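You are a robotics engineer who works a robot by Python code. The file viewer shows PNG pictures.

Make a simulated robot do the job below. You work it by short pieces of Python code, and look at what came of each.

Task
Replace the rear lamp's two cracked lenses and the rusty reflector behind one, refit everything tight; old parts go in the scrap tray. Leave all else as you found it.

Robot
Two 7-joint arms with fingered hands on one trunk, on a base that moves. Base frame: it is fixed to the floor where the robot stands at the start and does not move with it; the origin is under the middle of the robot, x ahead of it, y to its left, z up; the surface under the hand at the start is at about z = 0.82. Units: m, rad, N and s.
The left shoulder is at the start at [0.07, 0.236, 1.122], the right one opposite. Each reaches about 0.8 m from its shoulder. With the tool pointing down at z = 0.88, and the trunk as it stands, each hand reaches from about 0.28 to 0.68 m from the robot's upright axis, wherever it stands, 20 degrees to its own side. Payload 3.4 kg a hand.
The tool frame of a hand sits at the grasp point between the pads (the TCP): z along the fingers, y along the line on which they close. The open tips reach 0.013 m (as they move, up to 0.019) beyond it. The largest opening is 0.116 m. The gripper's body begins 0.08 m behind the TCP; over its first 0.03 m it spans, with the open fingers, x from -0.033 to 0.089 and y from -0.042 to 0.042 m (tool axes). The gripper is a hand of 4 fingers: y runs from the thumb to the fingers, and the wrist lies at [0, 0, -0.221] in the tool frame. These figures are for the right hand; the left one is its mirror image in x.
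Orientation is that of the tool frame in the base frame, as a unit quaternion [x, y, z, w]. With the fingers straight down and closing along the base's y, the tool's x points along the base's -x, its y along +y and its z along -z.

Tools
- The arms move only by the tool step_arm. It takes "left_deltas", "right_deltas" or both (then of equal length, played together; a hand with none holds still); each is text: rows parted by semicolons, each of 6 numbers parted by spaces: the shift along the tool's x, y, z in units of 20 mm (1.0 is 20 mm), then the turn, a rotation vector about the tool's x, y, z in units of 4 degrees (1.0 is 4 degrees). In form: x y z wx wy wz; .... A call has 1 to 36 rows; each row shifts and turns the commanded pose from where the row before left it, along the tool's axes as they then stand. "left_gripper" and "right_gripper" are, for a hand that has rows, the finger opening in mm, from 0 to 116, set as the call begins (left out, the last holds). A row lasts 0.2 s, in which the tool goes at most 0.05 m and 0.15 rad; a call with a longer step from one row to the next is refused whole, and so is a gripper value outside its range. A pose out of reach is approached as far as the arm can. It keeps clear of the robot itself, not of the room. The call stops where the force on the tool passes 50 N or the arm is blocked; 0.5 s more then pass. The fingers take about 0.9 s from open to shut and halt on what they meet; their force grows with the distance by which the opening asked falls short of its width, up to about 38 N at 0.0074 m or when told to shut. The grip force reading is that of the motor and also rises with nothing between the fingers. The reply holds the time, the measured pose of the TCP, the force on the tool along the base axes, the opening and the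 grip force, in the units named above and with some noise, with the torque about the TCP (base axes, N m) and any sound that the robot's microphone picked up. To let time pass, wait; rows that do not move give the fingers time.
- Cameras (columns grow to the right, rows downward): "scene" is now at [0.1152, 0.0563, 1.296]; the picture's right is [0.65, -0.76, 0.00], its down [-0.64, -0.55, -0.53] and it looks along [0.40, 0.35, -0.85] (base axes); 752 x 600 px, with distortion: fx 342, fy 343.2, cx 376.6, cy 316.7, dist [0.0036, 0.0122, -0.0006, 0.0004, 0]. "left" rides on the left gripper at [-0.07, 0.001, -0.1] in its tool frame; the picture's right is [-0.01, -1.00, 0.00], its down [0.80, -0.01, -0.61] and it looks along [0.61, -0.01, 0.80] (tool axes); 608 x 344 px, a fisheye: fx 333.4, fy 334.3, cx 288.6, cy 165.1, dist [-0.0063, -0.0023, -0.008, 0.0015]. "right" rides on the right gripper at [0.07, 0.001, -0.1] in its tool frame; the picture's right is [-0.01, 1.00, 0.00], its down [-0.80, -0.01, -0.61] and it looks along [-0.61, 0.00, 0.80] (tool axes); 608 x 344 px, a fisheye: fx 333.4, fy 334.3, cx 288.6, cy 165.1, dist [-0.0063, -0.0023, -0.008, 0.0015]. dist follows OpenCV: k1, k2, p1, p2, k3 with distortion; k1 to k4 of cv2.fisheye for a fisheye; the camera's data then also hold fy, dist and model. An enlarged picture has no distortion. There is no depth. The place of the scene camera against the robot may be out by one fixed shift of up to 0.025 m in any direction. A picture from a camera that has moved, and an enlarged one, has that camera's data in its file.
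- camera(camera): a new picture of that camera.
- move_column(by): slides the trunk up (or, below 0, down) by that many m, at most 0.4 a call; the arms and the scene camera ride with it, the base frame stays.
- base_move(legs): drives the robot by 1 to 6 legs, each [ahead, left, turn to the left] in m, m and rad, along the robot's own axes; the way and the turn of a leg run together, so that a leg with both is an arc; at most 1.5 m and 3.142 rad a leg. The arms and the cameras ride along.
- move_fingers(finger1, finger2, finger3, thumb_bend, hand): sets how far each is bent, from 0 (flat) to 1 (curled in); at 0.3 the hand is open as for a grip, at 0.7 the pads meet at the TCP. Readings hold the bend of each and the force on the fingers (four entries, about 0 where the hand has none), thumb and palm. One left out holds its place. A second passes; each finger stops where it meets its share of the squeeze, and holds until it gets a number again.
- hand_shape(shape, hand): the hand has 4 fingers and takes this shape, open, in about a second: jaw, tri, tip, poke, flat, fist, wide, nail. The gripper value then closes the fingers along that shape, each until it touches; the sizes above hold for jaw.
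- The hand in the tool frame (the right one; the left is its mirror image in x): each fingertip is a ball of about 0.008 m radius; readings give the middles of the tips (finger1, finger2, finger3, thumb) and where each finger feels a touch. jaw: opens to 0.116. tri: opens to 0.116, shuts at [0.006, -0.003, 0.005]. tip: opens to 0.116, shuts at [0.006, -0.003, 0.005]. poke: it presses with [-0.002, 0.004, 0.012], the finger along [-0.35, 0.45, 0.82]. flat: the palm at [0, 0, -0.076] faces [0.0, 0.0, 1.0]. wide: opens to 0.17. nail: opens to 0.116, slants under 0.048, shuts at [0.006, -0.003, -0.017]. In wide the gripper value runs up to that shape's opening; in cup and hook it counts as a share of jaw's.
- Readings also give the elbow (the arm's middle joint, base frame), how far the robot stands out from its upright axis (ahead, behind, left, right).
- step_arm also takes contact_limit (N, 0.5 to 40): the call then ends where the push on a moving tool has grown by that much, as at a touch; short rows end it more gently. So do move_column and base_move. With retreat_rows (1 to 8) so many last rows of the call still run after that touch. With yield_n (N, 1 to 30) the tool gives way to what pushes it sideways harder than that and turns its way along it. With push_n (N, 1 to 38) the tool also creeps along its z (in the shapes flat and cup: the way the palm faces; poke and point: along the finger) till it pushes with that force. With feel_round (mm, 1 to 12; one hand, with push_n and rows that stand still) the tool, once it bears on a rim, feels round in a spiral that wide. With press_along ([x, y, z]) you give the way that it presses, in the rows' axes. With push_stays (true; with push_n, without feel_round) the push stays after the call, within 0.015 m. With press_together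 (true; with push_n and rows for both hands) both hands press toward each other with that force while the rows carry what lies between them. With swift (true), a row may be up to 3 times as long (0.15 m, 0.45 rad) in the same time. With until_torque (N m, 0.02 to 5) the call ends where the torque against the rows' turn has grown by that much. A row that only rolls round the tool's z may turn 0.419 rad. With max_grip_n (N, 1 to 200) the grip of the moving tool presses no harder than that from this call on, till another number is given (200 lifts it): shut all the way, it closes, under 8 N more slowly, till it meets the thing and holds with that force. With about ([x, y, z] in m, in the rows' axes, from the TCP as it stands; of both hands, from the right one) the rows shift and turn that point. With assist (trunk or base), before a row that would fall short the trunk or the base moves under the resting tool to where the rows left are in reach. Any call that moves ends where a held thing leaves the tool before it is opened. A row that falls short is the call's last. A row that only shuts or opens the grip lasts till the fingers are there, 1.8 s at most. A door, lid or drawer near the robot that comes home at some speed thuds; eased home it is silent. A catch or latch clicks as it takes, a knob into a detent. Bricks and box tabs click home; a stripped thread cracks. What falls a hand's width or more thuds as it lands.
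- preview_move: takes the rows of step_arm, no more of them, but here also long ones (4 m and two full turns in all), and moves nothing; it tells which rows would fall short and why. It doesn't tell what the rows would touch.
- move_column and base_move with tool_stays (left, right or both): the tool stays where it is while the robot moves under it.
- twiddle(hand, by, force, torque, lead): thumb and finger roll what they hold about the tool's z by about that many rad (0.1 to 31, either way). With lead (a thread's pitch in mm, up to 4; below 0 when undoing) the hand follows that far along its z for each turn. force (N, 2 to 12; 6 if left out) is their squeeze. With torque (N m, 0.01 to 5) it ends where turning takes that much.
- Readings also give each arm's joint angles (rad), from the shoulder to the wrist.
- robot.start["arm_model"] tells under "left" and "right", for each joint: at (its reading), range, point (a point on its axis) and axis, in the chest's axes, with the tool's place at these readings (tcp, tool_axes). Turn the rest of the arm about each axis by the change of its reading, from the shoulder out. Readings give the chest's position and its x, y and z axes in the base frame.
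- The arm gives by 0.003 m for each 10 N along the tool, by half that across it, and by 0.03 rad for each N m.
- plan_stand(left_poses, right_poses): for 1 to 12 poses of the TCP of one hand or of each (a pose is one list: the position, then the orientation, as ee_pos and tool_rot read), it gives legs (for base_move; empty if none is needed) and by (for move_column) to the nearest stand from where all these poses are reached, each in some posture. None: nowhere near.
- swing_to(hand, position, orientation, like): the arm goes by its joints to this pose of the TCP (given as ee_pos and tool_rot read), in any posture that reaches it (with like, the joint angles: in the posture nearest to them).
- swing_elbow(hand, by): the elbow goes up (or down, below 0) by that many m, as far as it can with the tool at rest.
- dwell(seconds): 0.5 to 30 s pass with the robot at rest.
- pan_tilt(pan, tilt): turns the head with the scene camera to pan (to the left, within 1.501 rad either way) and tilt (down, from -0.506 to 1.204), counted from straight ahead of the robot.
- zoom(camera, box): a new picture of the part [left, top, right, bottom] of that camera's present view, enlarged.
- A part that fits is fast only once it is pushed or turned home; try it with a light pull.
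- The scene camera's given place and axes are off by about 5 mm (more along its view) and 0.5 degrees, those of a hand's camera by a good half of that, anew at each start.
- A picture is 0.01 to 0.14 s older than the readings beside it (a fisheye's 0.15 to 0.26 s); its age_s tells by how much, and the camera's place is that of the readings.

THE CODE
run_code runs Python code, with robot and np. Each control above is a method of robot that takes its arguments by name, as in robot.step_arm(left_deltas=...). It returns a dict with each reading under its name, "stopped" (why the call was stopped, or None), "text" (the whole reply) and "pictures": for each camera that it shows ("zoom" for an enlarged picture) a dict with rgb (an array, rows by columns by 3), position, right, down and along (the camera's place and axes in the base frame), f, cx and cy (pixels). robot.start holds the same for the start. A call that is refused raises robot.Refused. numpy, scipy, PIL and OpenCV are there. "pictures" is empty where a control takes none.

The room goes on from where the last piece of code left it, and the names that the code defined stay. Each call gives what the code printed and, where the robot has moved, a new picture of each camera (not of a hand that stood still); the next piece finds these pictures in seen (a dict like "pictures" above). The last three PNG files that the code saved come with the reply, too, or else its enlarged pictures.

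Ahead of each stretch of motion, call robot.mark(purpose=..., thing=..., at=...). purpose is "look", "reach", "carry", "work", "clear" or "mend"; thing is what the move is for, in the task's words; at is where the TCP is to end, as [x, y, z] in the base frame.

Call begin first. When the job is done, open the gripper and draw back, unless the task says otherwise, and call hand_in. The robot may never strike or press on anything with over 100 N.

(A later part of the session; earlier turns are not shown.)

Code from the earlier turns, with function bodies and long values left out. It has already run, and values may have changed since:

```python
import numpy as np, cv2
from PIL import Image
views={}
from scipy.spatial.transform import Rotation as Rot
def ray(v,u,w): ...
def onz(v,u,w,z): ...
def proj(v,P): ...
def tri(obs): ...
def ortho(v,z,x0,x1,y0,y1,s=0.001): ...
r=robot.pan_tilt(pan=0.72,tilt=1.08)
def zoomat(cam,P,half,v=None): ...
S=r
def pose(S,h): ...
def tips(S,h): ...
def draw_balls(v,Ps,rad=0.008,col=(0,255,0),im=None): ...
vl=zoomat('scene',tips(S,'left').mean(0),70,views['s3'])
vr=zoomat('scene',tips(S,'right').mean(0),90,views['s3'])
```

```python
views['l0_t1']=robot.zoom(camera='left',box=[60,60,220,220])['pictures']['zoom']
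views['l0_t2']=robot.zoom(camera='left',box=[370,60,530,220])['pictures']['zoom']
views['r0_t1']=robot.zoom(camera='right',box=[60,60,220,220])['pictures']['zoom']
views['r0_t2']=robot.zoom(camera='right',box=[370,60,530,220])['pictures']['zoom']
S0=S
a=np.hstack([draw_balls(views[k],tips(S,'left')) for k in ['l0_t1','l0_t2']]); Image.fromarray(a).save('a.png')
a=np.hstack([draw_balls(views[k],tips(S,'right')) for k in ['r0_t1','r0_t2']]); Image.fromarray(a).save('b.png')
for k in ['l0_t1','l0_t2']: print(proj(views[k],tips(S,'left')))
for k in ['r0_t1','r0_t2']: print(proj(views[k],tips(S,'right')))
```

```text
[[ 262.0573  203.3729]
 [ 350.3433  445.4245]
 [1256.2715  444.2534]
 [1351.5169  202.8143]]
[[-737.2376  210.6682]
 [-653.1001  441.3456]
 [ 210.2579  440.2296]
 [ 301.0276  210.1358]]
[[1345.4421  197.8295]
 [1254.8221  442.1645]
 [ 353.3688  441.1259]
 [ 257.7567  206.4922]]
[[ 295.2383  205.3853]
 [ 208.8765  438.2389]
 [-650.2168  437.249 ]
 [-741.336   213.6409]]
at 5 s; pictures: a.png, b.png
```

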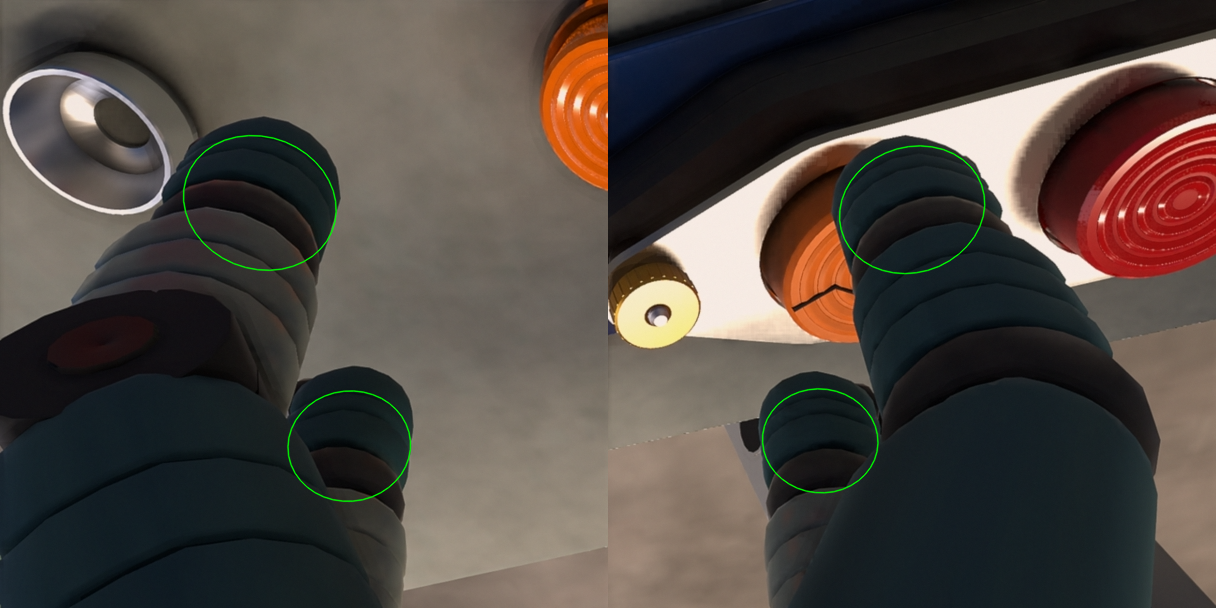

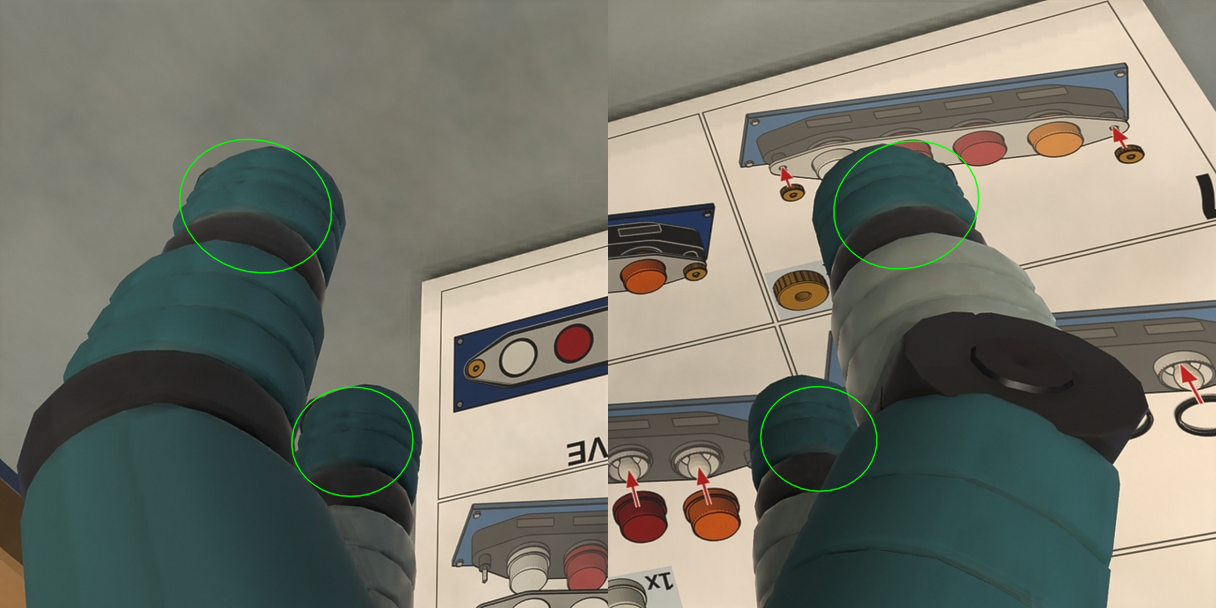

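```python
from scipy.optimize import least_squares
CAL={'s':np.zeros(6),'l':np.zeros(6),'r':np.zeros(6),'shift':np.zeros(3)}
def corr(v,c,cal=None):
    cal=CAL if cal is None else cal
    M=np.array([v['right'],v['down'],v['along']],float).T
    U,_,Vt=np.linalg.svd(M); M=U@Vt
    w=dict(v); w['position']=np.array(v['position'],float)+M@cal[c][:3]+(cal['shift'] if c=='s' else 0)
    M2=M@Rot.from_rotvec(cal[c][3:]).as_matrix()
    w['right'],w['down'],w['along']=M2[:,0],M2[:,1],M2[:,2]
    return w
def V(k): return corr(views[k],k[0])
KNOWN=[]  # (viewkey,u,v,P,sigma_m)
OBS={}    # name -> list of (viewkey,u,v,sigma_m)
tl=tips(S0,'left'); tr=tips(S0,'right')
for uv,P in zip([(250,208),(128,274),(489,510),(610,430)],tl): KNOWN.append(('s3_tl',*uv,P,0.0012))
KNOWN+= [('s3_tr',69,255,tr[0],0.0012),('s3_tr',598,528,tr[3],0.0012)]
for k,i,d,T in [('l0_t1',0,(4,-19),tl),('l0_t1',1,(1,-24),tl),('l0_t2',3,(-7,-11),tl),('l0_t2',2,(-3,-17),tl),
                ('r0_t1',3,(15,5),tr),('r0_t1',2,(9,-2),tr),('r0_t2',0,(-22,2),tr),('r0_t2',1,(-13,-11),tr)]:
    uv=proj(views[k],T[i])[0]+d; KNOWN.append((k,uv[0],uv[1],T[i],0.0008))
def ob(name,*l):
    OBS.setdefault(name,[])
    for e in l: OBS[name].append(tuple(e) if len(e)==4 else (*e,0.0004))
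ob('studL',('s3_nL',244,223),('l0_nL',264,407))
ob('red1',('s3_mid',241,196),('l0_red',136,402))
ob('red2',('s3_mid',578,325),('l0_red',381,343))
ob('boltNL',('s3_nL',134,495),('l0_nL',115,426))
ob('crackA',('s3_nL',368,289),('l0_nL',478,389))
views['s3_amb']=zoomat('scene',[0.29,0.58,0.83],62,views['s3'])
def rayres(v,u,w,P):
    o,d=ray(v,u,w); a=np.cross(d,v['down']); a/=np.linalg.norm(a); b=np.cross(d,a); e=P-o
    return np.array([e@a,e@b])
PTS={}
def bundle(verbose=True):
    names=[n for n in OBS if len(OBS[n])>=2]
    # cache the normalised rays
    def nray(k,u,w):
        v=views[k]; o,d=ray(v,u,w); M=np.array([v['right'],v['down'],v['along']],float); return np.linalg.solve(M.T,d)
    items=[(k,nray(k,u,w),None,P,s) for k,u,w,P,s in KNOWN]+[(k,nray(k,u,w),i,None,s) for i,n in enumerate(names) for k,u,w,s in OBS[n]]
    x0=np.concatenate([CAL['s'],CAL['l'],CAL['r'],CAL['shift']]+[tri([(V(k),u,w) for k,u,w,s in OBS[n]])[0] for n in names])
    pri=np.array([.004,.004,.006,.008,.008,.008]+[.0025,.0025,.004,.005,.005,.005]*2+[.012]*3)
    def f(x):
        cal={'s':x[:6],'l':x[6:12],'r':x[12:18],'shift':x[18:21]}; pts=x[21:].reshape(-1,3); out=[x[:21]/pri]; cache={}
        for k,dn,i,P,s in items:
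            if k not in cache: cache[k]=corr(views[k],k[0],cal)
            v=cache[k]; d=np.array([v['right'],v['down'],v['along']]).T@dn; d/=np.linalg.norm(d)
            a=np.cross(d,v['down']); a/=np.linalg.norm(a); b=np.cross(d,a); e=(P if i is None else pts[i])-v['position']
            out.append(np.array([e@a,e@b])/s)
        for fn in EXTRA: out.append(np.atleast_1d(fn(dict(zip(names,pts)))))
        return np.concatenate(out)
    res=least_squares(f,x0,x_scale=0.001); x=res.x
    CAL.update({'s':x[:6],'l':x[6:12],'r':x[12:18],'shift':x[18:21]})
    PTS.update(dict(zip(names,x[21:].reshape(-1,3))))
    if verbose:
        print(CAL); cov=np.linalg.inv(res.jac.T@res.jac); sd=np.sqrt(np.diag(cov))[21:].reshape(-1,3)
        for n,s in zip(names,sd): print(n,PTS[n],'sd',s,[round(1000*float(np.linalg.norm(rayres(V(k),u,w,PTS[n]))),1) for k,u,w,_ in OBS[n]])
        print('known',[round(1000*float(np.linalg.norm(rayres(V(k),u,w,P))),1) for k,u,w,P,s in KNOWN])
EXTRA=[lambda p:(p['red1'][2]-p['red2'][2])/0.0003, lambda p:(p['red1'][2]-p['crackA'][2])/0.001]
bundle()
```

```text
{'s': array([ 0.0005, -0.0006, -0.0008,  0.0042, -0.0001,  0.0008]), 'l': array([ 0.0002,  0.0022, -0.001 , -0.0022, -0.0006, -0.0011]), 'r': array([ 0.0003,  0.0005, -0.0038, -0.0004,  0.0003,  0.0029]), 'shift': array([ 0.0055, -0.0009,  0.0057])}
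studL [0.2568 0.3586 0.9058] sd [0.0007 0.0006 0.001 ] [0.1, 0.1]
red1 [0.2985 0.2233 0.9075] sd [0.0008 0.0008 0.001 ] [0.1, 0.1]
red2 [0.3221 0.1471 0.9075] sd [0.001  0.0008 0.0011] [0.1, 0.1]
boltNL [0.205  0.3682 0.8349] sd [0.001  0.0008 0.0013] [0.1, 0.1]
crackA [0.2624 0.3208 0.9078] sd [0.0007 0.0007 0.0009] [0.0, 0.0]
known [0.2, 0.6, 0.4, 1.0, 1.0, 0.6, 0.0, 0.9, 0.8, 0.2, 0.3, 0.3, 0.3, 0.8]
at 5 s; pictures: 035_zoom.png
```

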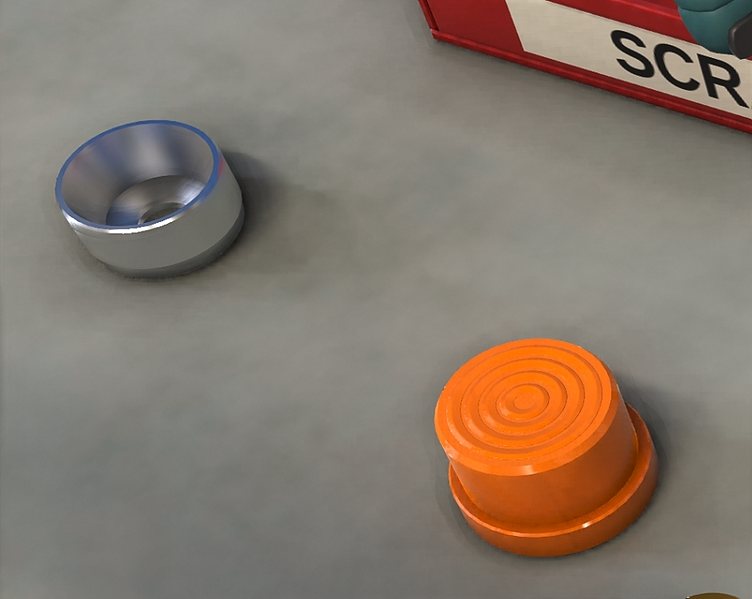

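```python
ob('newamb',('s3_amb',524,402),('l0_amb',298,360))
ob('newref',('s3_amb',138,175,0.001),('l0_t1',88,141,0.001))
bundle()
def fitcirc(k,pix,z):
    P=np.array([onz(V(k),u,w,z) for u,w in pix])[:,:2]
    A=np.c_[2*P,np.ones(len(P))]; s=np.linalg.lstsq(A,(P**2).sum(1),rcond=None)[0]
    rr=np.sqrt(s[2]+s[0]**2+s[1]**2)
    return s[:2],round(rr,4),round(float(np.std(np.linalg.norm(P-s[:2],axis=1))),4)
def circ(c,rad,z=None,n=60):
    t=np.linspace(0,2*np.pi,n); z=c[2] if z is None else z
    return np.stack([c[0]+rad*np.cos(t),c[1]+rad*np.sin(t),np.full(n,z)],1)
def overlay(v,curves,col=(0,255,0),im=None):
    im=np.ascontiguousarray(v['rgb'].copy()) if im is None else im
    for C in curves: cv2.polylines(im,[np.round(proj(v,C)*8).astype(np.int32)],False,col,1,cv2.LINE_AA,3)
    return im
zs=PTS['studL'][2]; zl=PTS['red1'][2]
sR=onz(V('s3_nR'),559,318,zs); wl=onz(V('s3_nR'),265,200,zl); am=onz(V('s3_nL'),469,307,zl)
print('studR',sR,'white',wl,'amber',am)
print(np.linalg.norm(sR-PTS['studL']),np.linalg.norm(wl-PTS['red2']),np.linalg.norm(PTS['red1']-PTS['red2']),np.linalg.norm(am-PTS['red1']))
d=PTS['studL']-sR; print(np.degrees(np.arctan2(d[1],d[0])))
sL=PTS['studL']
a=overlay(V('s3_nL'),[circ(sL,0.013,zs-0.005),circ(sL,0.013,zs-0.015),circ(am,0.024,zl-0.001),circ(am,0.026,zs-0.015)])
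b=overlay(V('s3_nR'),[circ(sR,0.013,zs-0.005),circ(sR,0.013,zs-0.015),circ(wl,0.024,zl-0.001),circ(wl,0.026,zs-0.015)])
Image.fromarray(np.hstack([a,b])).save('a.png')
na=PTS['newamb']; nr=PTS['newref']
a=overlay(V('s3_amb'),[circ(na,0.024,na[2]-0.001),circ(na,0.028,na[2]-0.024),circ(na,0.028,na[2]-0.031),circ(nr,0.021),circ(nr,0.021,nr[2]-0.016)])
b=overlay(V('l0_amb'),[circ(na,0.024,na[2]-0.001),circ(na,0.028,na[2]-0.024),circ(na,0.028,na[2]-0.031)])[:600]
Image.fromarray(np.hstack([a,b])).save('b.png')
```

```text
{'s': array([ 0.0004, -0.0007, -0.0009,  0.0025,  0.002 ,  0.0017]), 'l': array([ 0.0004,  0.0023, -0.0011, -0.0021, -0.0017, -0.0019]), 'r': array([ 0.0003,  0.0005, -0.0038, -0.0004,  0.0003,  0.0029]), 'shift': array([0.0051, 0.0002, 0.0063])}
studL [0.2568 0.3587 0.9056] sd [0.0007 0.0006 0.0009] [0.1, 0.1]
red1 [0.2985 0.2235 0.9073] sd [0.0008 0.0007 0.001 ] [0.1, 0.1]
red2 [0.322  0.1473 0.9072] sd [0.001  0.0008 0.001 ] [0.1, 0.2]
boltNL [0.205  0.3684 0.8347] sd [0.001  0.0008 0.0013] [0.0, 0.0]
crackA [0.2624 0.321  0.9077] sd [0.0007 0.0007 0.0009] [0.1, 0.1]
newamb [0.295  0.4979 0.8543] sd [0.0009 0.0009 0.0014] [0.0, 0.0]
newref [0.2809 0.676  0.842 ] sd [0.0014 0.0029 0.0027] [0.5, 0.5]
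known [0.2, 0.9, 0.3, 1.0, 1.0, 0.5, 0.1, 0.8, 0.8, 0.2, 0.3, 0.3, 0.3, 0.8]
studR [0.3622 0.0117 0.9056] white [0.3443 0.0708 0.9073] amber [0.2744 0.3001 0.9073]
0.36264746059079084 0.07968273169595637 0.07976869555647072 0.08032548587676328
106.88234507910772
Traceback (most recent call last):
  File "code14", line 29, in <module>
    Image.fromarray(np.hstack([a,b])).save('b.png')
                    ~~~~~~~~~^^^^^^^
ValueError: all the input array dimensions except for the concatenation axis must match exactly, but along dimension 0, the array at index 0 has size 599 and the array at index 1 has size 600
at 5 s; pictures: a.png
```

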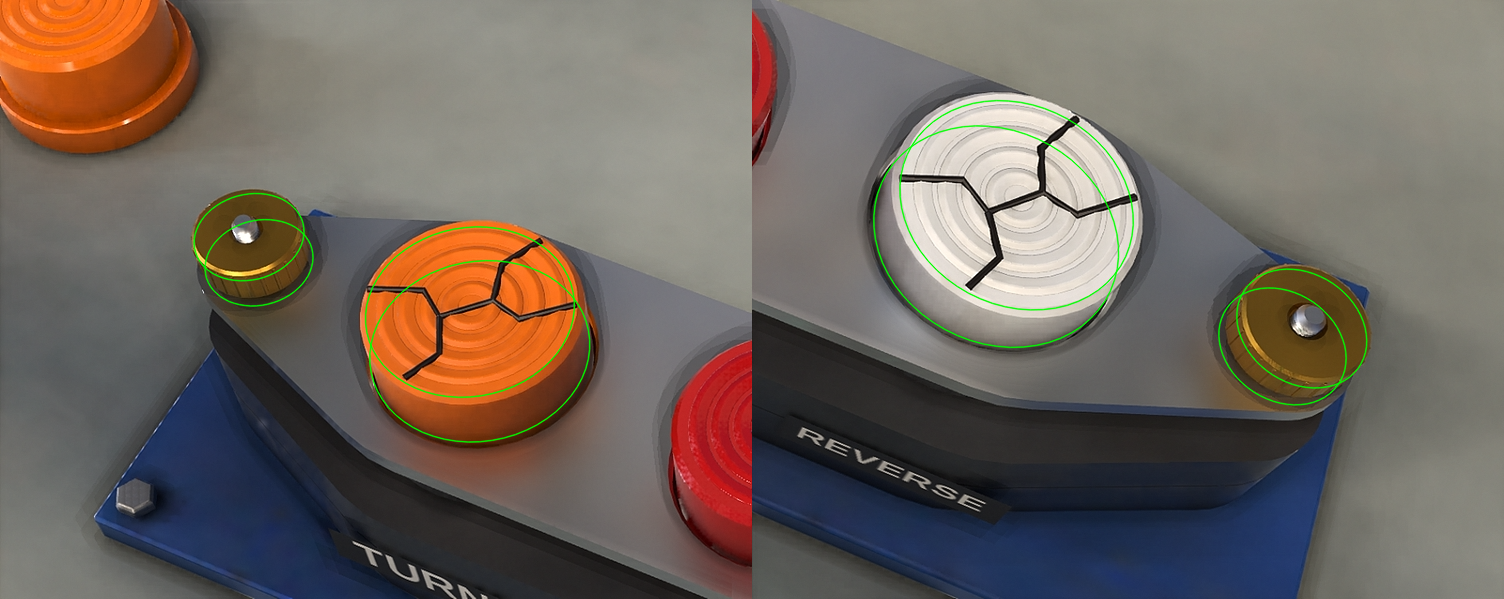

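```python
from scipy.interpolate import CubicSpline, PchipInterpolator
from scipy.spatial.transform import Slerp
def sbs(*ims):
    h=max(i.shape[0] for i in ims); return np.hstack([np.pad(i,((0,h-i.shape[0]),(0,0),(0,0))) for i in ims])
def save(n,*ims): Image.fromarray(sbs(*ims)).save(n)
ANG=np.radians(16.9)
N=np.array([np.cos(ANG),np.sin(ANG),0]); U=np.array([-np.sin(ANG),np.cos(ANG),0]); Z=np.array([0,0,1.])
def Rdown(yaw):
    y=np.array([np.cos(yaw),np.sin(yaw),0]); z=-Z
    return Rot.from_matrix(np.array([np.cross(y,z),y,z]).T)
RW=Rdown(ANG)
def dense(p0,wps,rc=0.04):
    # polyline with rounded corners
    P=[np.array(p0,float)]+[np.array(w,float) for w in wps]; out=[P[0]]
    for i in range(1,len(P)-1):
        a,b,c=P[i-1],P[i],P[i+1]; l1=np.linalg.norm(b-a); l2=np.linalg.norm(c-b)
        if l1<1e-6 or l2<1e-6: continue
        s=b+(a-b)/l1*min(rc,l1/2); e=b+(c-b)/l2*min(rc,l2/2)
        for t in np.linspace(0,1,12): out.append((1-t)**2*s+2*t*(1-t)*b+t*t*e)
    out.append(P[-1]); out=np.array(out)
    s=np.r_[0,np.cumsum(np.linalg.norm(np.diff(out,axis=0),axis=1)+1e-9)]
    return out,s
def ease(n):
    if n<=2: return np.arange(1,n+1)/n
    k=np.arange(n)+0.5; ramp=max(1.0,min(3.0,n/3)); w=np.minimum(1,np.minimum(k,n-k)/ramp+0.1)
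    return np.cumsum(w)/w.sum()
def nrows(p0,R0,wps,R1,step=0.035,astep=0.11,rc=0.04,rwin=(0,1)):
    _,s=dense(p0,wps,rc); a=(R0.inv()*R1).magnitude()/(rwin[1]-rwin[0])
    for n in range(1,80):
        m=np.diff(np.r_[0,ease(n)]).max()
        if m*s[-1]<=step and m*a<=astep: return n
def poses(p0,R0,wps,R1,n,rc=0.04,rwin=(0,1)):
    D,s=dense(p0,wps,rc); e=ease(n); rv=(R0.inv()*R1).as_rotvec()
    return [(np.array([np.interp(t*s[-1],s,D[:,j]) for j in range(3)]),R0*Rot.from_rotvec(rv*np.clip((t-rwin[0])/(rwin[1]-rwin[0]),0,1))) for t in e]
def torows(p0,R0,ps):
    rows=[]; p,R=p0,R0
    for q,Q in ps:
        rows.append(np.r_[R.inv().apply(q-p)/0.02,np.degrees((R.inv()*Q).as_rotvec())/4]); p,R=q,Q
    return '; '.join(' '.join('%.4f'%x for x in rw) for rw in rows)
ST={'S':S0}
def show(S,hands=('left','right'),more=False):
    print('t',S['t'],'stopped:',S['stopped'])
    for h in hands:
        p,R=pose(S,h); M=R.as_matrix()
        print(h,'p',p,'yaw %.1f'%np.degrees(np.arctan2(M[1,1],M[0,1])),'z',M[:2,2].round(3),'F',S[h+'_contact_force'],'M',S[h+'_moment'],'w',S[h+'_width'],'g',S[h+'_gripper_force'],'ff',S[h+'_finger forces'])
        if more: print('  tips',np.array(S[h+'_fingertips']).tolist(),'q',S[h+'_joint angles'],'elbow',S[h+'_elbow'])
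    keys=[k for k in S if k not in robot.start]
    for k in keys: print('  *',k,S[k])
def do(fn,**kw):
    S=getattr(robot,fn)(**kw); ST['S']=S; return S
def go(left=None,right=None,preview=False,step=0.035,astep=0.11,rc=0.04,rwin=(0,1),hold=0,n=None,**kw):
    # left/right = (waypoints, final rotation or None)
    S=ST['S']; spec={h:a for h,a in (('left',left),('right',right)) if a is not None}; arg={}
    cur={h:pose(S,h) for h in spec}
    tgt={h:(spec[h][1] if spec[h][1] is not None else cur[h][1]) for h in spec}
    if n is None: n=max(nrows(*cur[h],spec[h][0],tgt[h],step,astep,rc,rwin) for h in spec)
    for h in spec:
        ps=poses(*cur[h],spec[h][0],tgt[h],n,rc,rwin); ps+= [ps[-1]]*hold
        arg[h+'_deltas']=torows(*cur[h],ps)
    if preview:
        r=robot.preview_move(**arg); print(n,r['text']); return r
    return do('step_arm',**arg,**kw)
sL=PTS['studL'].copy()
go(left=([[sL[0],sL[1],0.965]],RW),right=([[sR[0],sR[1],0.965]],RW),preview=True)
for nm,P in [('ref',[0.281,0.676,0.83]),('tray',[0.50,0.58,0.87]),('white',[0.344,0.071,0.88]),('amb',[0.274,0.30,0.88]),('corner',[0.09,0.66,0.84])]:
    print(nm); go(left=([[0.27,0.36,0.965],[P[0],P[1],0.965],P],RW),preview=True,step=0.05,astep=0.15)
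```

```text
14 left hand would fall short: row 14 (row 14: joint 4 at its end (1 is at the shoulder); short by 0.004 m and 0.017 rad; the last pose is in reach with the trunk moved by -0.05 m; with assist the robot looks for a place from which the rows are in reach)
left fingertips at the last pose, as now bent (base frame): [[0.324, 0.36, 0.96], [0.313, 0.396, 0.96], [0.187, 0.358, 0.959], [0.198, 0.322, 0.959]]
right fingertips at the last pose, as now bent (base frame): [[0.419, 0.048, 0.96], [0.43, 0.011, 0.96], [0.304, -0.027, 0.96], [0.293, 0.009, 0.96]]
ref
14 every row is in reach
left fingertips at the last pose, as now bent (base frame): [[0.349, 0.677, 0.825], [0.338, 0.714, 0.825], [0.212, 0.675, 0.824], [0.223, 0.639, 0.824]]
tray
13 every row is in reach
left fingertips at the last pose, as now bent (base frame): [[0.568, 0.581, 0.865], [0.557, 0.617, 0.865], [0.43, 0.579, 0.864], [0.441, 0.543, 0.864]]
white
13 left hand would fall short: row 6 (row 6: joint 4 at its end (1 is at the shoulder); short by 0.046 m and 0.122 rad; another posture of the arm reaches the last pose; with assist the robot looks for a place from which the rows are in reach)
left fingertips at the last pose, as now bent (base frame): [[0.411, 0.072, 0.874], [0.4, 0.108, 0.874], [0.274, 0.07, 0.874], [0.285, 0.034, 0.874]]
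amb
11 left hand would fall short: row 7, 8, 9, 11 (row 7: joint 4 at its end (1 is at the shoulder); short by 0.029 m and 0.14 rad; the last pose is in reach with the trunk moved by 0.1 m; with assist the robot looks for a place from which the rows are in reach)
left fingertips at the last pose, as now bent (base frame): [[0.341, 0.301, 0.874], [0.33, 0.337, 0.874], [0.204, 0.299, 0.874], [0.215, 0.263, 0.874]]
corner
14 left hand would fall short: row 8, 10 (row 8: joint 1, 6 at its end (1 is at the shoulder); short by 0.036 m and 0.087 rad; another posture of the arm reaches the last pose; with assist the robot looks for a place from which the rows are in reach)
left fingertips at the last pose, as now bent (base frame): [[0.158, 0.661, 0.834], [0.147, 0.698, 0.834], [0.02, 0.659, 0.834], [0.032, 0.623, 0.834]]
at 5 s; pictures: scene
```

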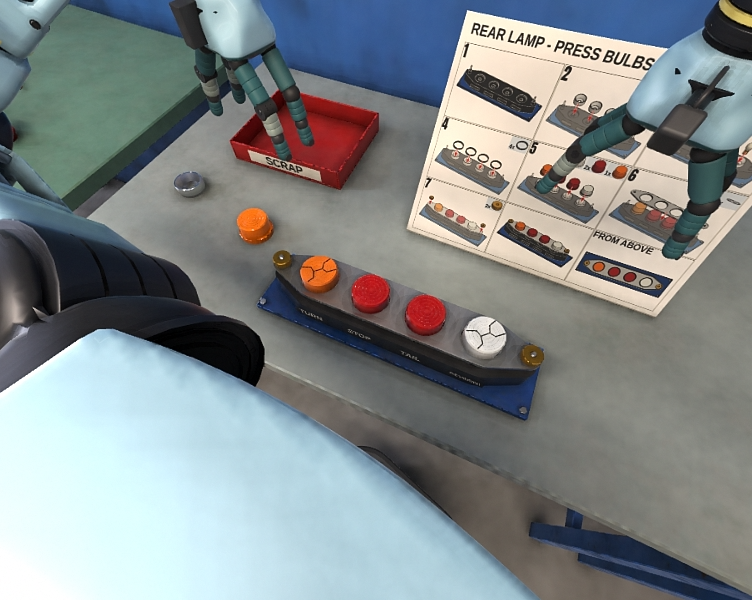

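```python
AM=robot.start['arm_model']
def fk(h,q):
    m=AM[h]; R=np.eye(3); t=np.zeros(3); pts=[]; axs=[]
    for i in range(7):
        a=np.array(m['axis'][i]); a=a/np.linalg.norm(a); p=np.array(m['point'][i])
        pts.append(R@p+t); axs.append(R@a)
        Ri=Rot.from_rotvec(a*(q[i]-m['at'][i])).as_matrix()
        t=R@(p-Ri@p)+t; R=R@Ri
    return R@np.array(m['tcp'])+t, R@np.array(m['tool_axes']).T, np.array(pts), np.array(axs)
def ik(h,p,Rm,q0,margin=True):
    lo,hi=np.array(AM[h]['range']).T; q=np.clip(np.array(q0,float),lo,hi)
    for it in range(120):
        pp,RR,pts,axs=fk(h,q); e=np.r_[p-pp,0.3*Rot.from_matrix(Rm@RR.T).as_rotvec()]
        J=np.vstack([np.cross(axs,pp-pts).T,0.3*axs.T]); Jp=J.T@np.linalg.inv(J@J.T+1e-4*np.eye(6))
        g=0.02*(1/(q-lo+0.1)**2-1/(hi-q+0.1)**2) if it<100 else np.zeros(7)
        dq=Jp@e+(np.eye(7)-np.linalg.pinv(J)@J)@np.clip(g,-0.1,0.1); dq*=min(1,0.3/(np.abs(dq).max()+1e-9)); q=np.clip(q+dq,lo,hi)
    return q,np.linalg.norm(e),np.minimum(q-lo,hi-q),pts[3]
C=(sL+sR)/2
def tolamp(P): d=np.array(P)-C; return np.array([d@N,d@U,P[2]])
def L(n,u,z): return np.array([C[0],C[1],0])+n*N+u*U+z*Z
for nm,pp in [('trayNL',(231,140)),('trayNR',(342,178)),('trayFR',(380,114)),('trayFL',(283,92))]:
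    print(nm,tolamp(onz(V('s3'),*pp,0.86)))
for nm,pp in [('trayNLb',(237,158)),('trayNRb',(340,189)),('sheetL',(407,230)),('sheetR',(657,317)),('edge',(400,430)),('edge',(700,560)),('edgeL',(90,215))]:
    print(nm,tolamp(onz(V('s3'),*pp,0.823)))
print(tolamp(PTS['newamb']),tolamp(PTS['newref']))
R0m=Rdown(0).as_matrix()
def test(D,lat,dz):
    out=[]
    for h,nm,P,tilt in [('left','nutL',(0,.181,.90),0),('left','ambUp',(0,.12,.97),0),('left','white',(0,-.12,.88),0),('left','whiteUp',(0,-.12,.97),0),('left','ref',(.115,.478,.83),0),('left','tray',(.29,.33,.87),0),('left','trayT',(.29,.33,.87),20),
                        ('right','nutR',(0,-.181,.90),0),('right','mid',(0,0,.89),0),('right','midUp',(0,0,.97),0),('right','amb',(0,.12,.88),0),('right','ambUp',(0,.12,.97),0)]:
        p=np.array([P[0]+D,P[1]-lat,P[2]-1.122-dz]); Rm=Rot.from_euler('y',-tilt,degrees=True).as_matrix()@R0m
        q0=[0.5,0.9,1.3,1.7,1.3,-1.6,0.6] if h=='left' else [0.5,0.9,-1.3,1.7,1.3,-1.6,0.6]
        q,e,m,el=ik(h,p,Rm,q0); out.append('%s:%s'%(nm,'X%.0f'%(e*1000) if e>0.002 else '%.2f(%d)'%(m.min(),m.argmin()+1)))
    print(D,lat,dz,' '.join(out))
for D in (0.38,0.42):
    for lat in (0.0,0.06):
        for dz in (0,0.08): test(D,lat,dz)
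```

```text
trayNL [0.2309 0.4536 0.86  ]
trayNR [0.2263 0.2036 0.86  ]
trayFR [0.432  0.2188 0.86  ]
trayFL [0.415  0.4464 0.86  ]
trayNLb [0.2267 0.4524 0.823 ]
trayNRb [0.2351 0.2162 0.823 ]
sheetL [0.1921 0.0572 0.823 ]
sheetR [ 0.187  -0.3647  0.823 ]
edge [-0.136  -0.0651  0.823 ]
edge [-0.1243 -0.4229  0.823 ]
edgeL [-0.0186  0.6035  0.823 ]
[0.077  0.3034 0.8543] [0.1154 0.4779 0.842 ]
0.38 0.0 0 nutL:0.32(4) ambUp:0.42(4) white:0.31(2) whiteUp:0.31(2) ref:0.49(6) tray:X29 trayT:0.64(6) nutR:0.32(4) mid:0.56(6) midUp:0.50(6) amb:0.30(2) ambUp:0.30(2)
0.38 0.0 0.08 nutL:0.36(4) ambUp:0.39(4) white:0.30(2) whiteUp:0.31(2) ref:0.59(6) tray:X40 trayT:0.75(6) nutR:0.36(4) mid:0.58(6) midUp:0.56(6) amb:0.29(2) ambUp:0.30(2)
0.38 0.06 0 nutL:0.39(4) ambUp:0.49(6) white:0.06(2) whiteUp:0.06(2) ref:0.49(6) tray:X25 trayT:0.64(6) nutR:0.30(4) mid:0.50(4) midUp:0.49(6) amb:0.52(2) ambUp:0.50(6)
0.38 0.06 0.08 nutL:0.43(4) ambUp:0.50(4) white:0.05(2) whiteUp:0.06(2) ref:0.60(6) tray:X34 trayT:0.74(6) nutR:0.34(4) mid:0.55(4) midUp:0.50(4) amb:0.51(2) ambUp:0.52(2)
0.42 0.0 0 nutL:0.47(6) ambUp:0.45(6) white:0.28(2) whiteUp:0.27(2) ref:0.48(6) tray:X70 trayT:0.42(4) nutR:0.47(6) mid:0.54(6) midUp:0.48(6) amb:0.27(2) ambUp:0.26(2)
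0.42 0.0 0.08 nutL:0.53(6) ambUp:0.51(6) white:0.26(2) whiteUp:0.28(2) ref:0.56(6) tray:X78 trayT:X8 nutR:0.53(4) mid:0.58(6) midUp:0.54(6) amb:0.25(2) ambUp:0.27(2)
0.42 0.06 0 nutL:0.51(6) ambUp:0.47(6) white:0.01(2) whiteUp:X3 ref:0.49(6) tray:X65 trayT:0.56(4) nutR:0.43(6) mid:0.54(6) midUp:0.47(6) amb:0.49(2) ambUp:0.47(6)
0.42 0.06 0.08 nutL:0.55(6) ambUp:0.53(6) white:X14 whiteUp:0.01(2) ref:0.57(6) tray:X67 trayT:0.16(4) nutR:0.51(4) mid:0.58(6) midUp:0.54(6) amb:0.48(2) ambUp:0.49(2)
at 5 s; pictures: none, as the robot has not moved
```

```python
robot.mark(purpose='reach',thing='stand square in front of the rear lamp',at=[0.143,0.617,1.031])
S=do('base_move',legs=[[-0.037,0.103,0.291]])
show(S,more=True); print(S['robot x, y, heading'],S['chest position'])
S=do('pan_tilt',pan=0.2,tilt=1.08)
```

```text
t 6.6 stopped: None
left p [0.1379 0.6194 1.0303] yaw 107.0 z [-0.002 -0.002] F [-0.8, 0.7, -0.1] M [-0.04, 0.02, 0.01] w 0.1156 g 0.1 ff [0.0, 0.0, 0.1, 0.0, 0.1, 0.0]
  tips [[-0.0183, 0.0662, 0.0047], [0.0195, 0.066, 0.0038], [0.0194, -0.0663, 0.005], [-0.0191, -0.0663, 0.0052]] q [-1.063, 1.459, 1.525, 2.004, 1.723, -2.011, 1.927] elbow [-0.1361, 0.605, 1.1221]
right p [0.3849 0.2803 1.0465] yaw 107.1 z [-0.001 -0.004] F [-0.3, -0.4, -0.4] M [-0.01, -0.01, 0.02] w 0.1157 g 0.1 ff [0.1, 0.0, 0.0, 0.1, 0.0, 0.0]
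  tips [[0.0188, 0.066, 0.0055], [-0.0194, 0.0655, 0.0047], [-0.0185, -0.0664, 0.005], [0.019, -0.0668, 0.0049]] q [1.6, -0.04, -1.107, 1.178, 1.412, -2.011, -0.382] elbow [0.3331, 0.0071, 1.1415]
[-0.0512, 0.1, 0.296] [-0.0515, 0.0989, 1.1222]
at 8 s; pictures: scene, right, left
```

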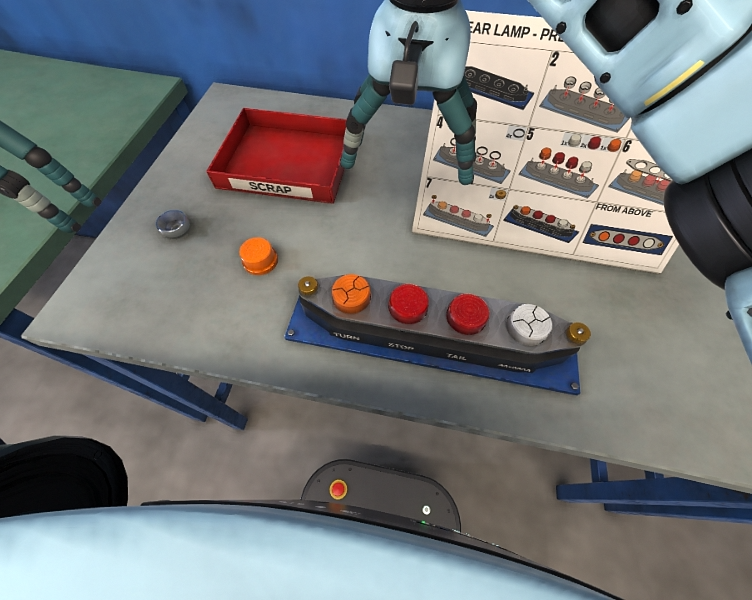

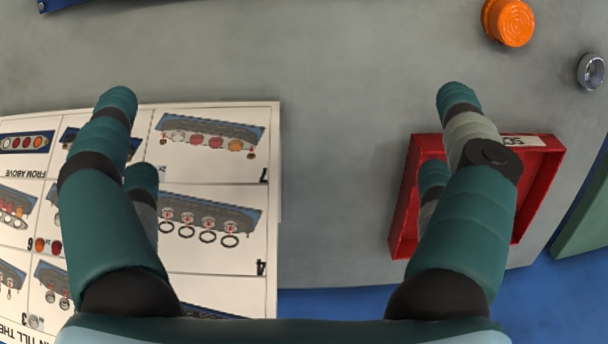

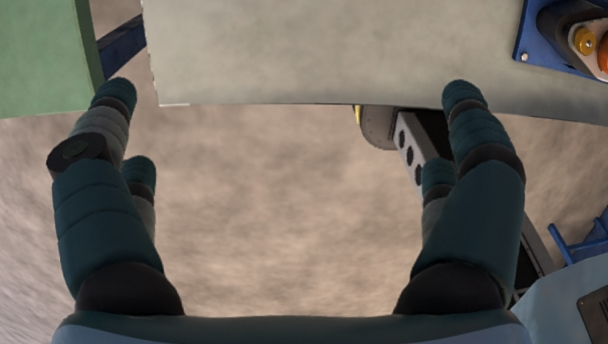

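```python
views['s4']=seen['scene']; views['r1']=seen['right']; views['l1']=seen['left']
views['r1_z1']=robot.zoom(camera='right',box=[170,100,400,330])['pictures']['zoom']
views['r1_z2']=robot.zoom(camera='right',box=[0,0,200,344])['pictures']['zoom']
views['s4_z1']=robot.zoom(camera='scene',box=[150,50,450,250])['pictures']['zoom']
```

```text
at 8 s; pictures: 046_zoom.png, 047_zoom.png, 048_zoom.png
```

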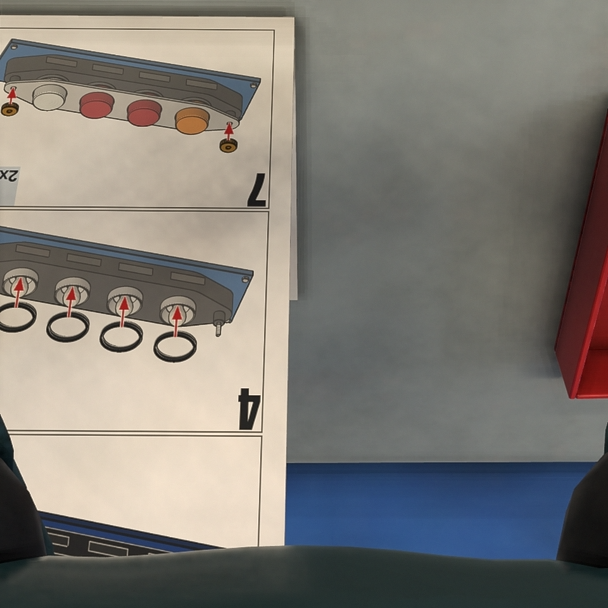

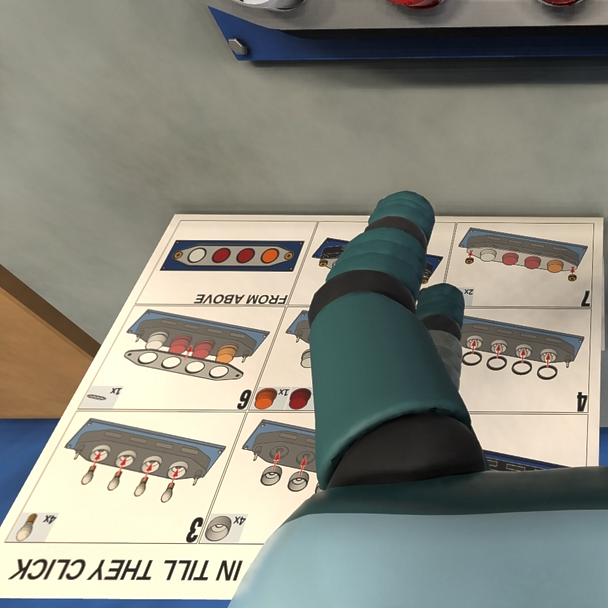

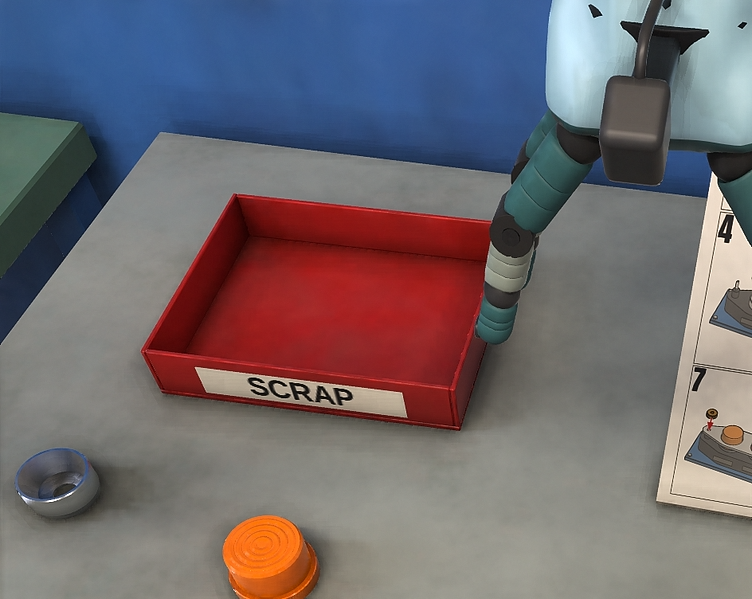

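```python
def orthoL(v,z,n0,n1,u0,u1,s=0.001):
    ns=np.arange(n1,n0,-s); us=np.arange(u1,u0,-s)
    A,B=np.meshgrid(ns,us,indexing='ij')
    P=np.array([C[0],C[1],z])+A.reshape(-1,1)*N+B.reshape(-1,1)*U
    uv=proj(v,P).astype(np.float32)
    uv[((P-v['position'])@np.array(v['along']))<0.02]=-10
    return cv2.remap(np.ascontiguousarray(v['rgb']),uv[:,0].reshape(A.shape),uv[:,1].reshape(A.shape),cv2.INTER_CUBIC)
ims=[orthoL(V(k),0.823,-0.2,0.6,-0.7,0.7,0.002) for k in ['s1','s4','r0','r1']]
Image.fromarray(np.vstack([np.hstack(ims[:2]),np.hstack(ims[2:])])).save('o.png')
Image.fromarray(views['s1']['rgb'][0:350,330:752]).resize((1266,1050),Image.BICUBIC).save('a.png')
```

```text
at 8 s; pictures: o.png, a.png
```

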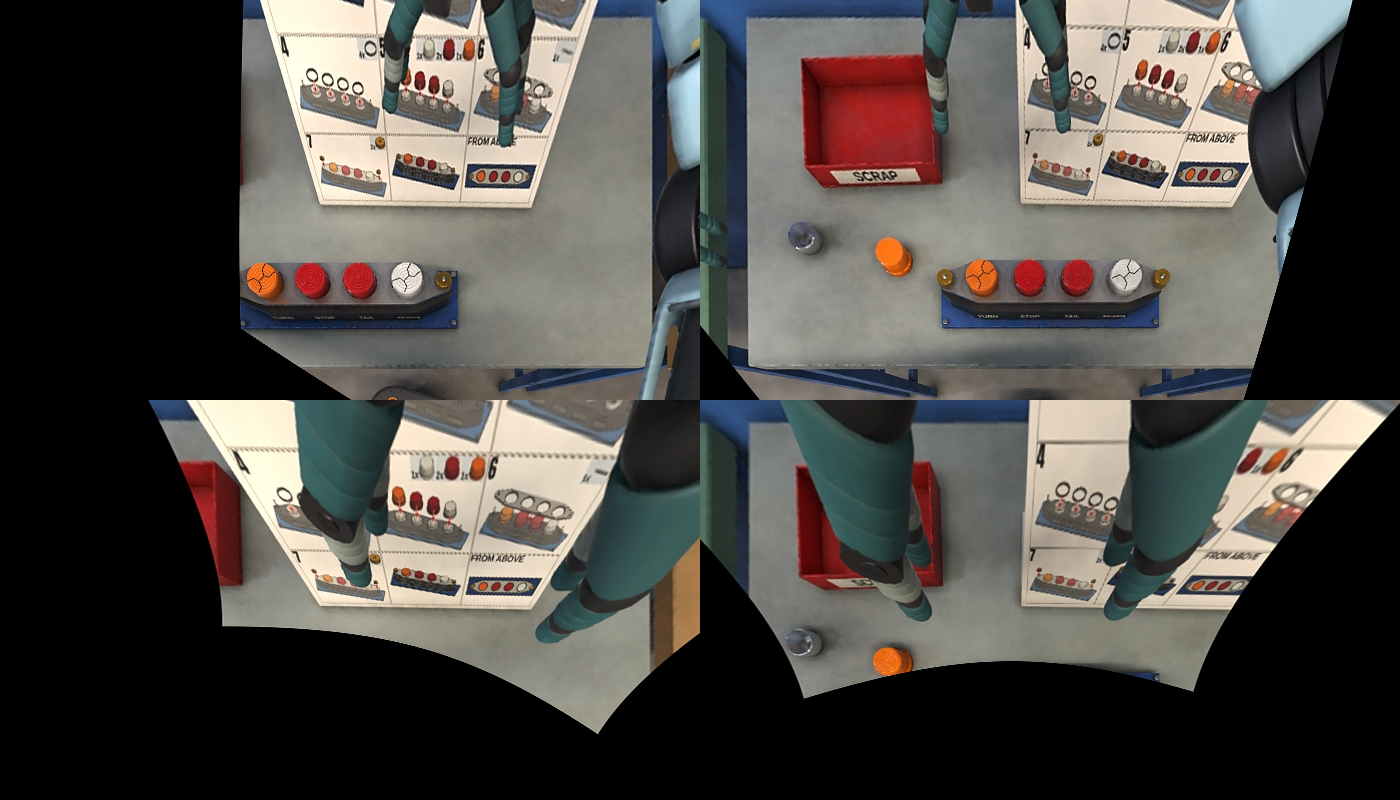

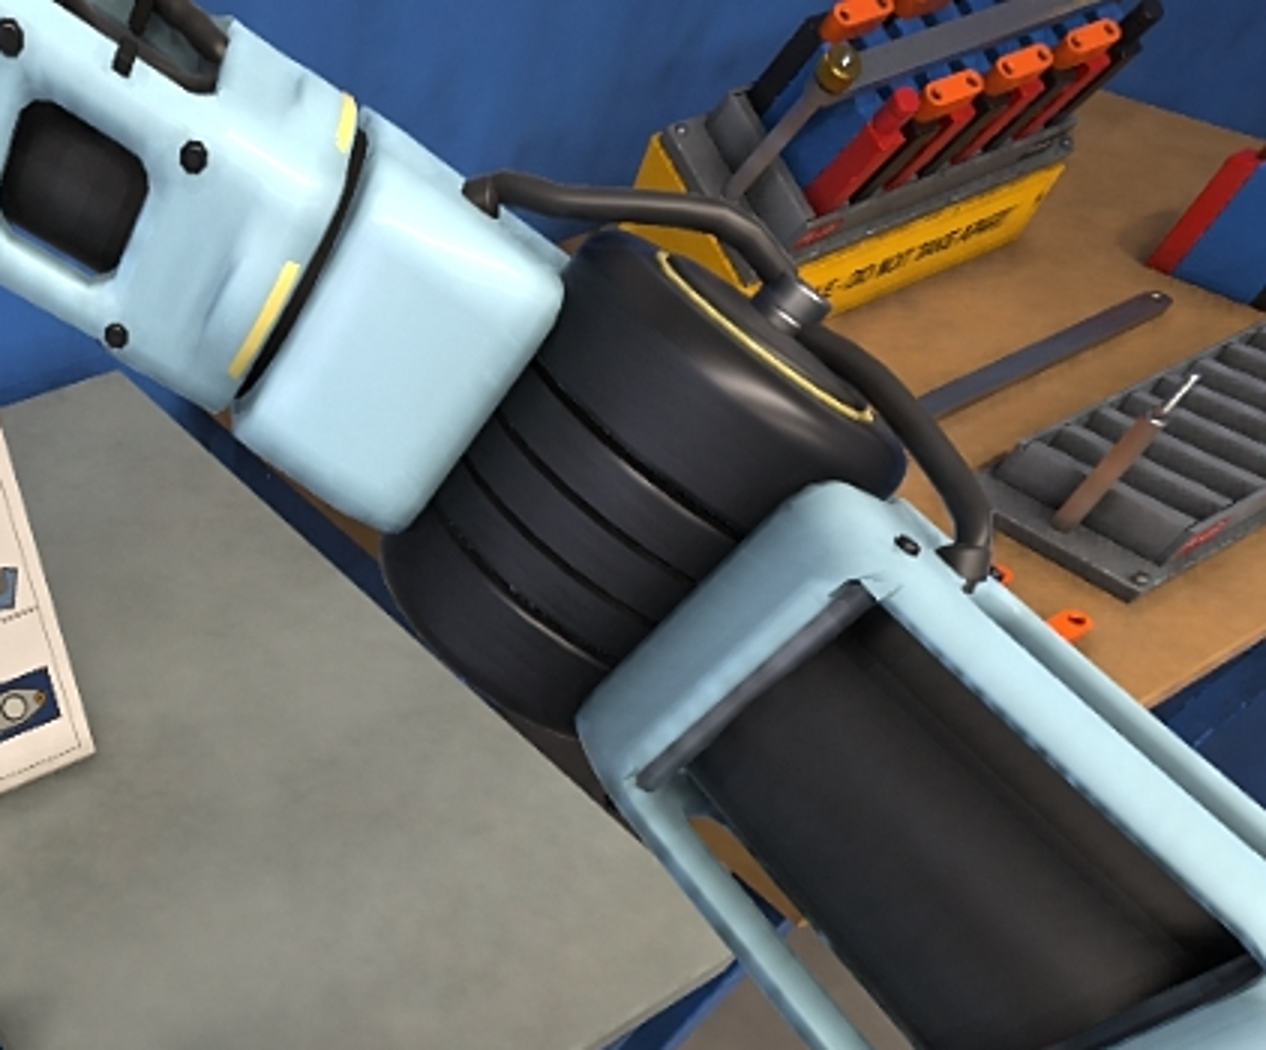

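```python
robot.mark(purpose='look',thing='spare white lens',at=[0.385,0.28,1.046])
S=do('pan_tilt',pan=-1.35,tilt=0.55)
views['s5']=robot.camera(camera='scene')['pictures']['scene']
save('a.png',views['s5']['rgb'])
S=do('pan_tilt',pan=1.35,tilt=0.55)
```

```text
at 13 s; pictures: scene, a.png
```

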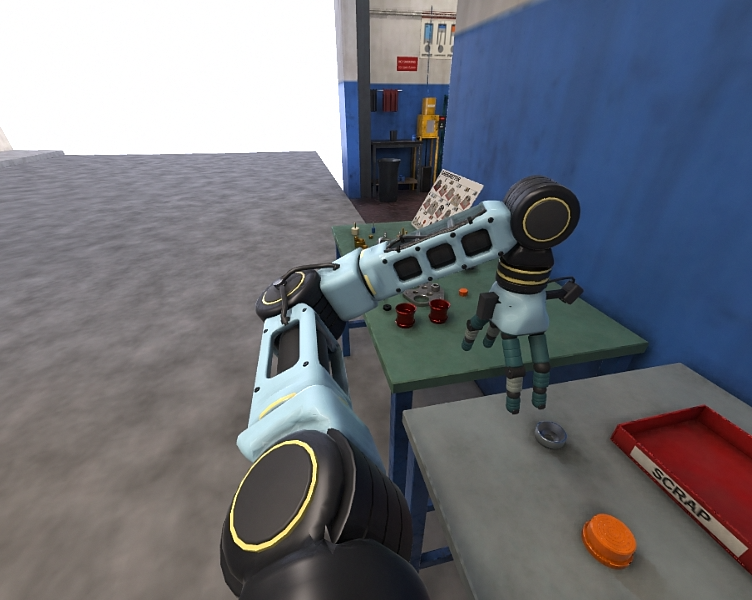

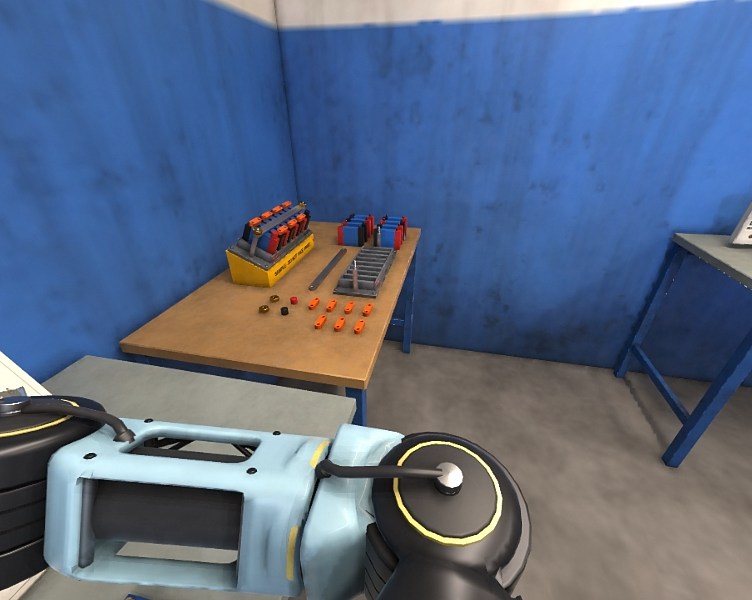

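```python
views['s6']=seen['scene']
views['s6_z']=robot.zoom(camera='scene',box=[320,190,560,380])['pictures']['zoom']
views['r1_big']=robot.zoom(camera='right',box=[0,0,608,344])['pictures']['zoom']
views['l1_big']=robot.zoom(camera='left',box=[0,0,608,344])['pictures']['zoom']
```

```text
at 13 s; pictures: 053_zoom.png, 054_zoom.png, 055_zoom.png
```

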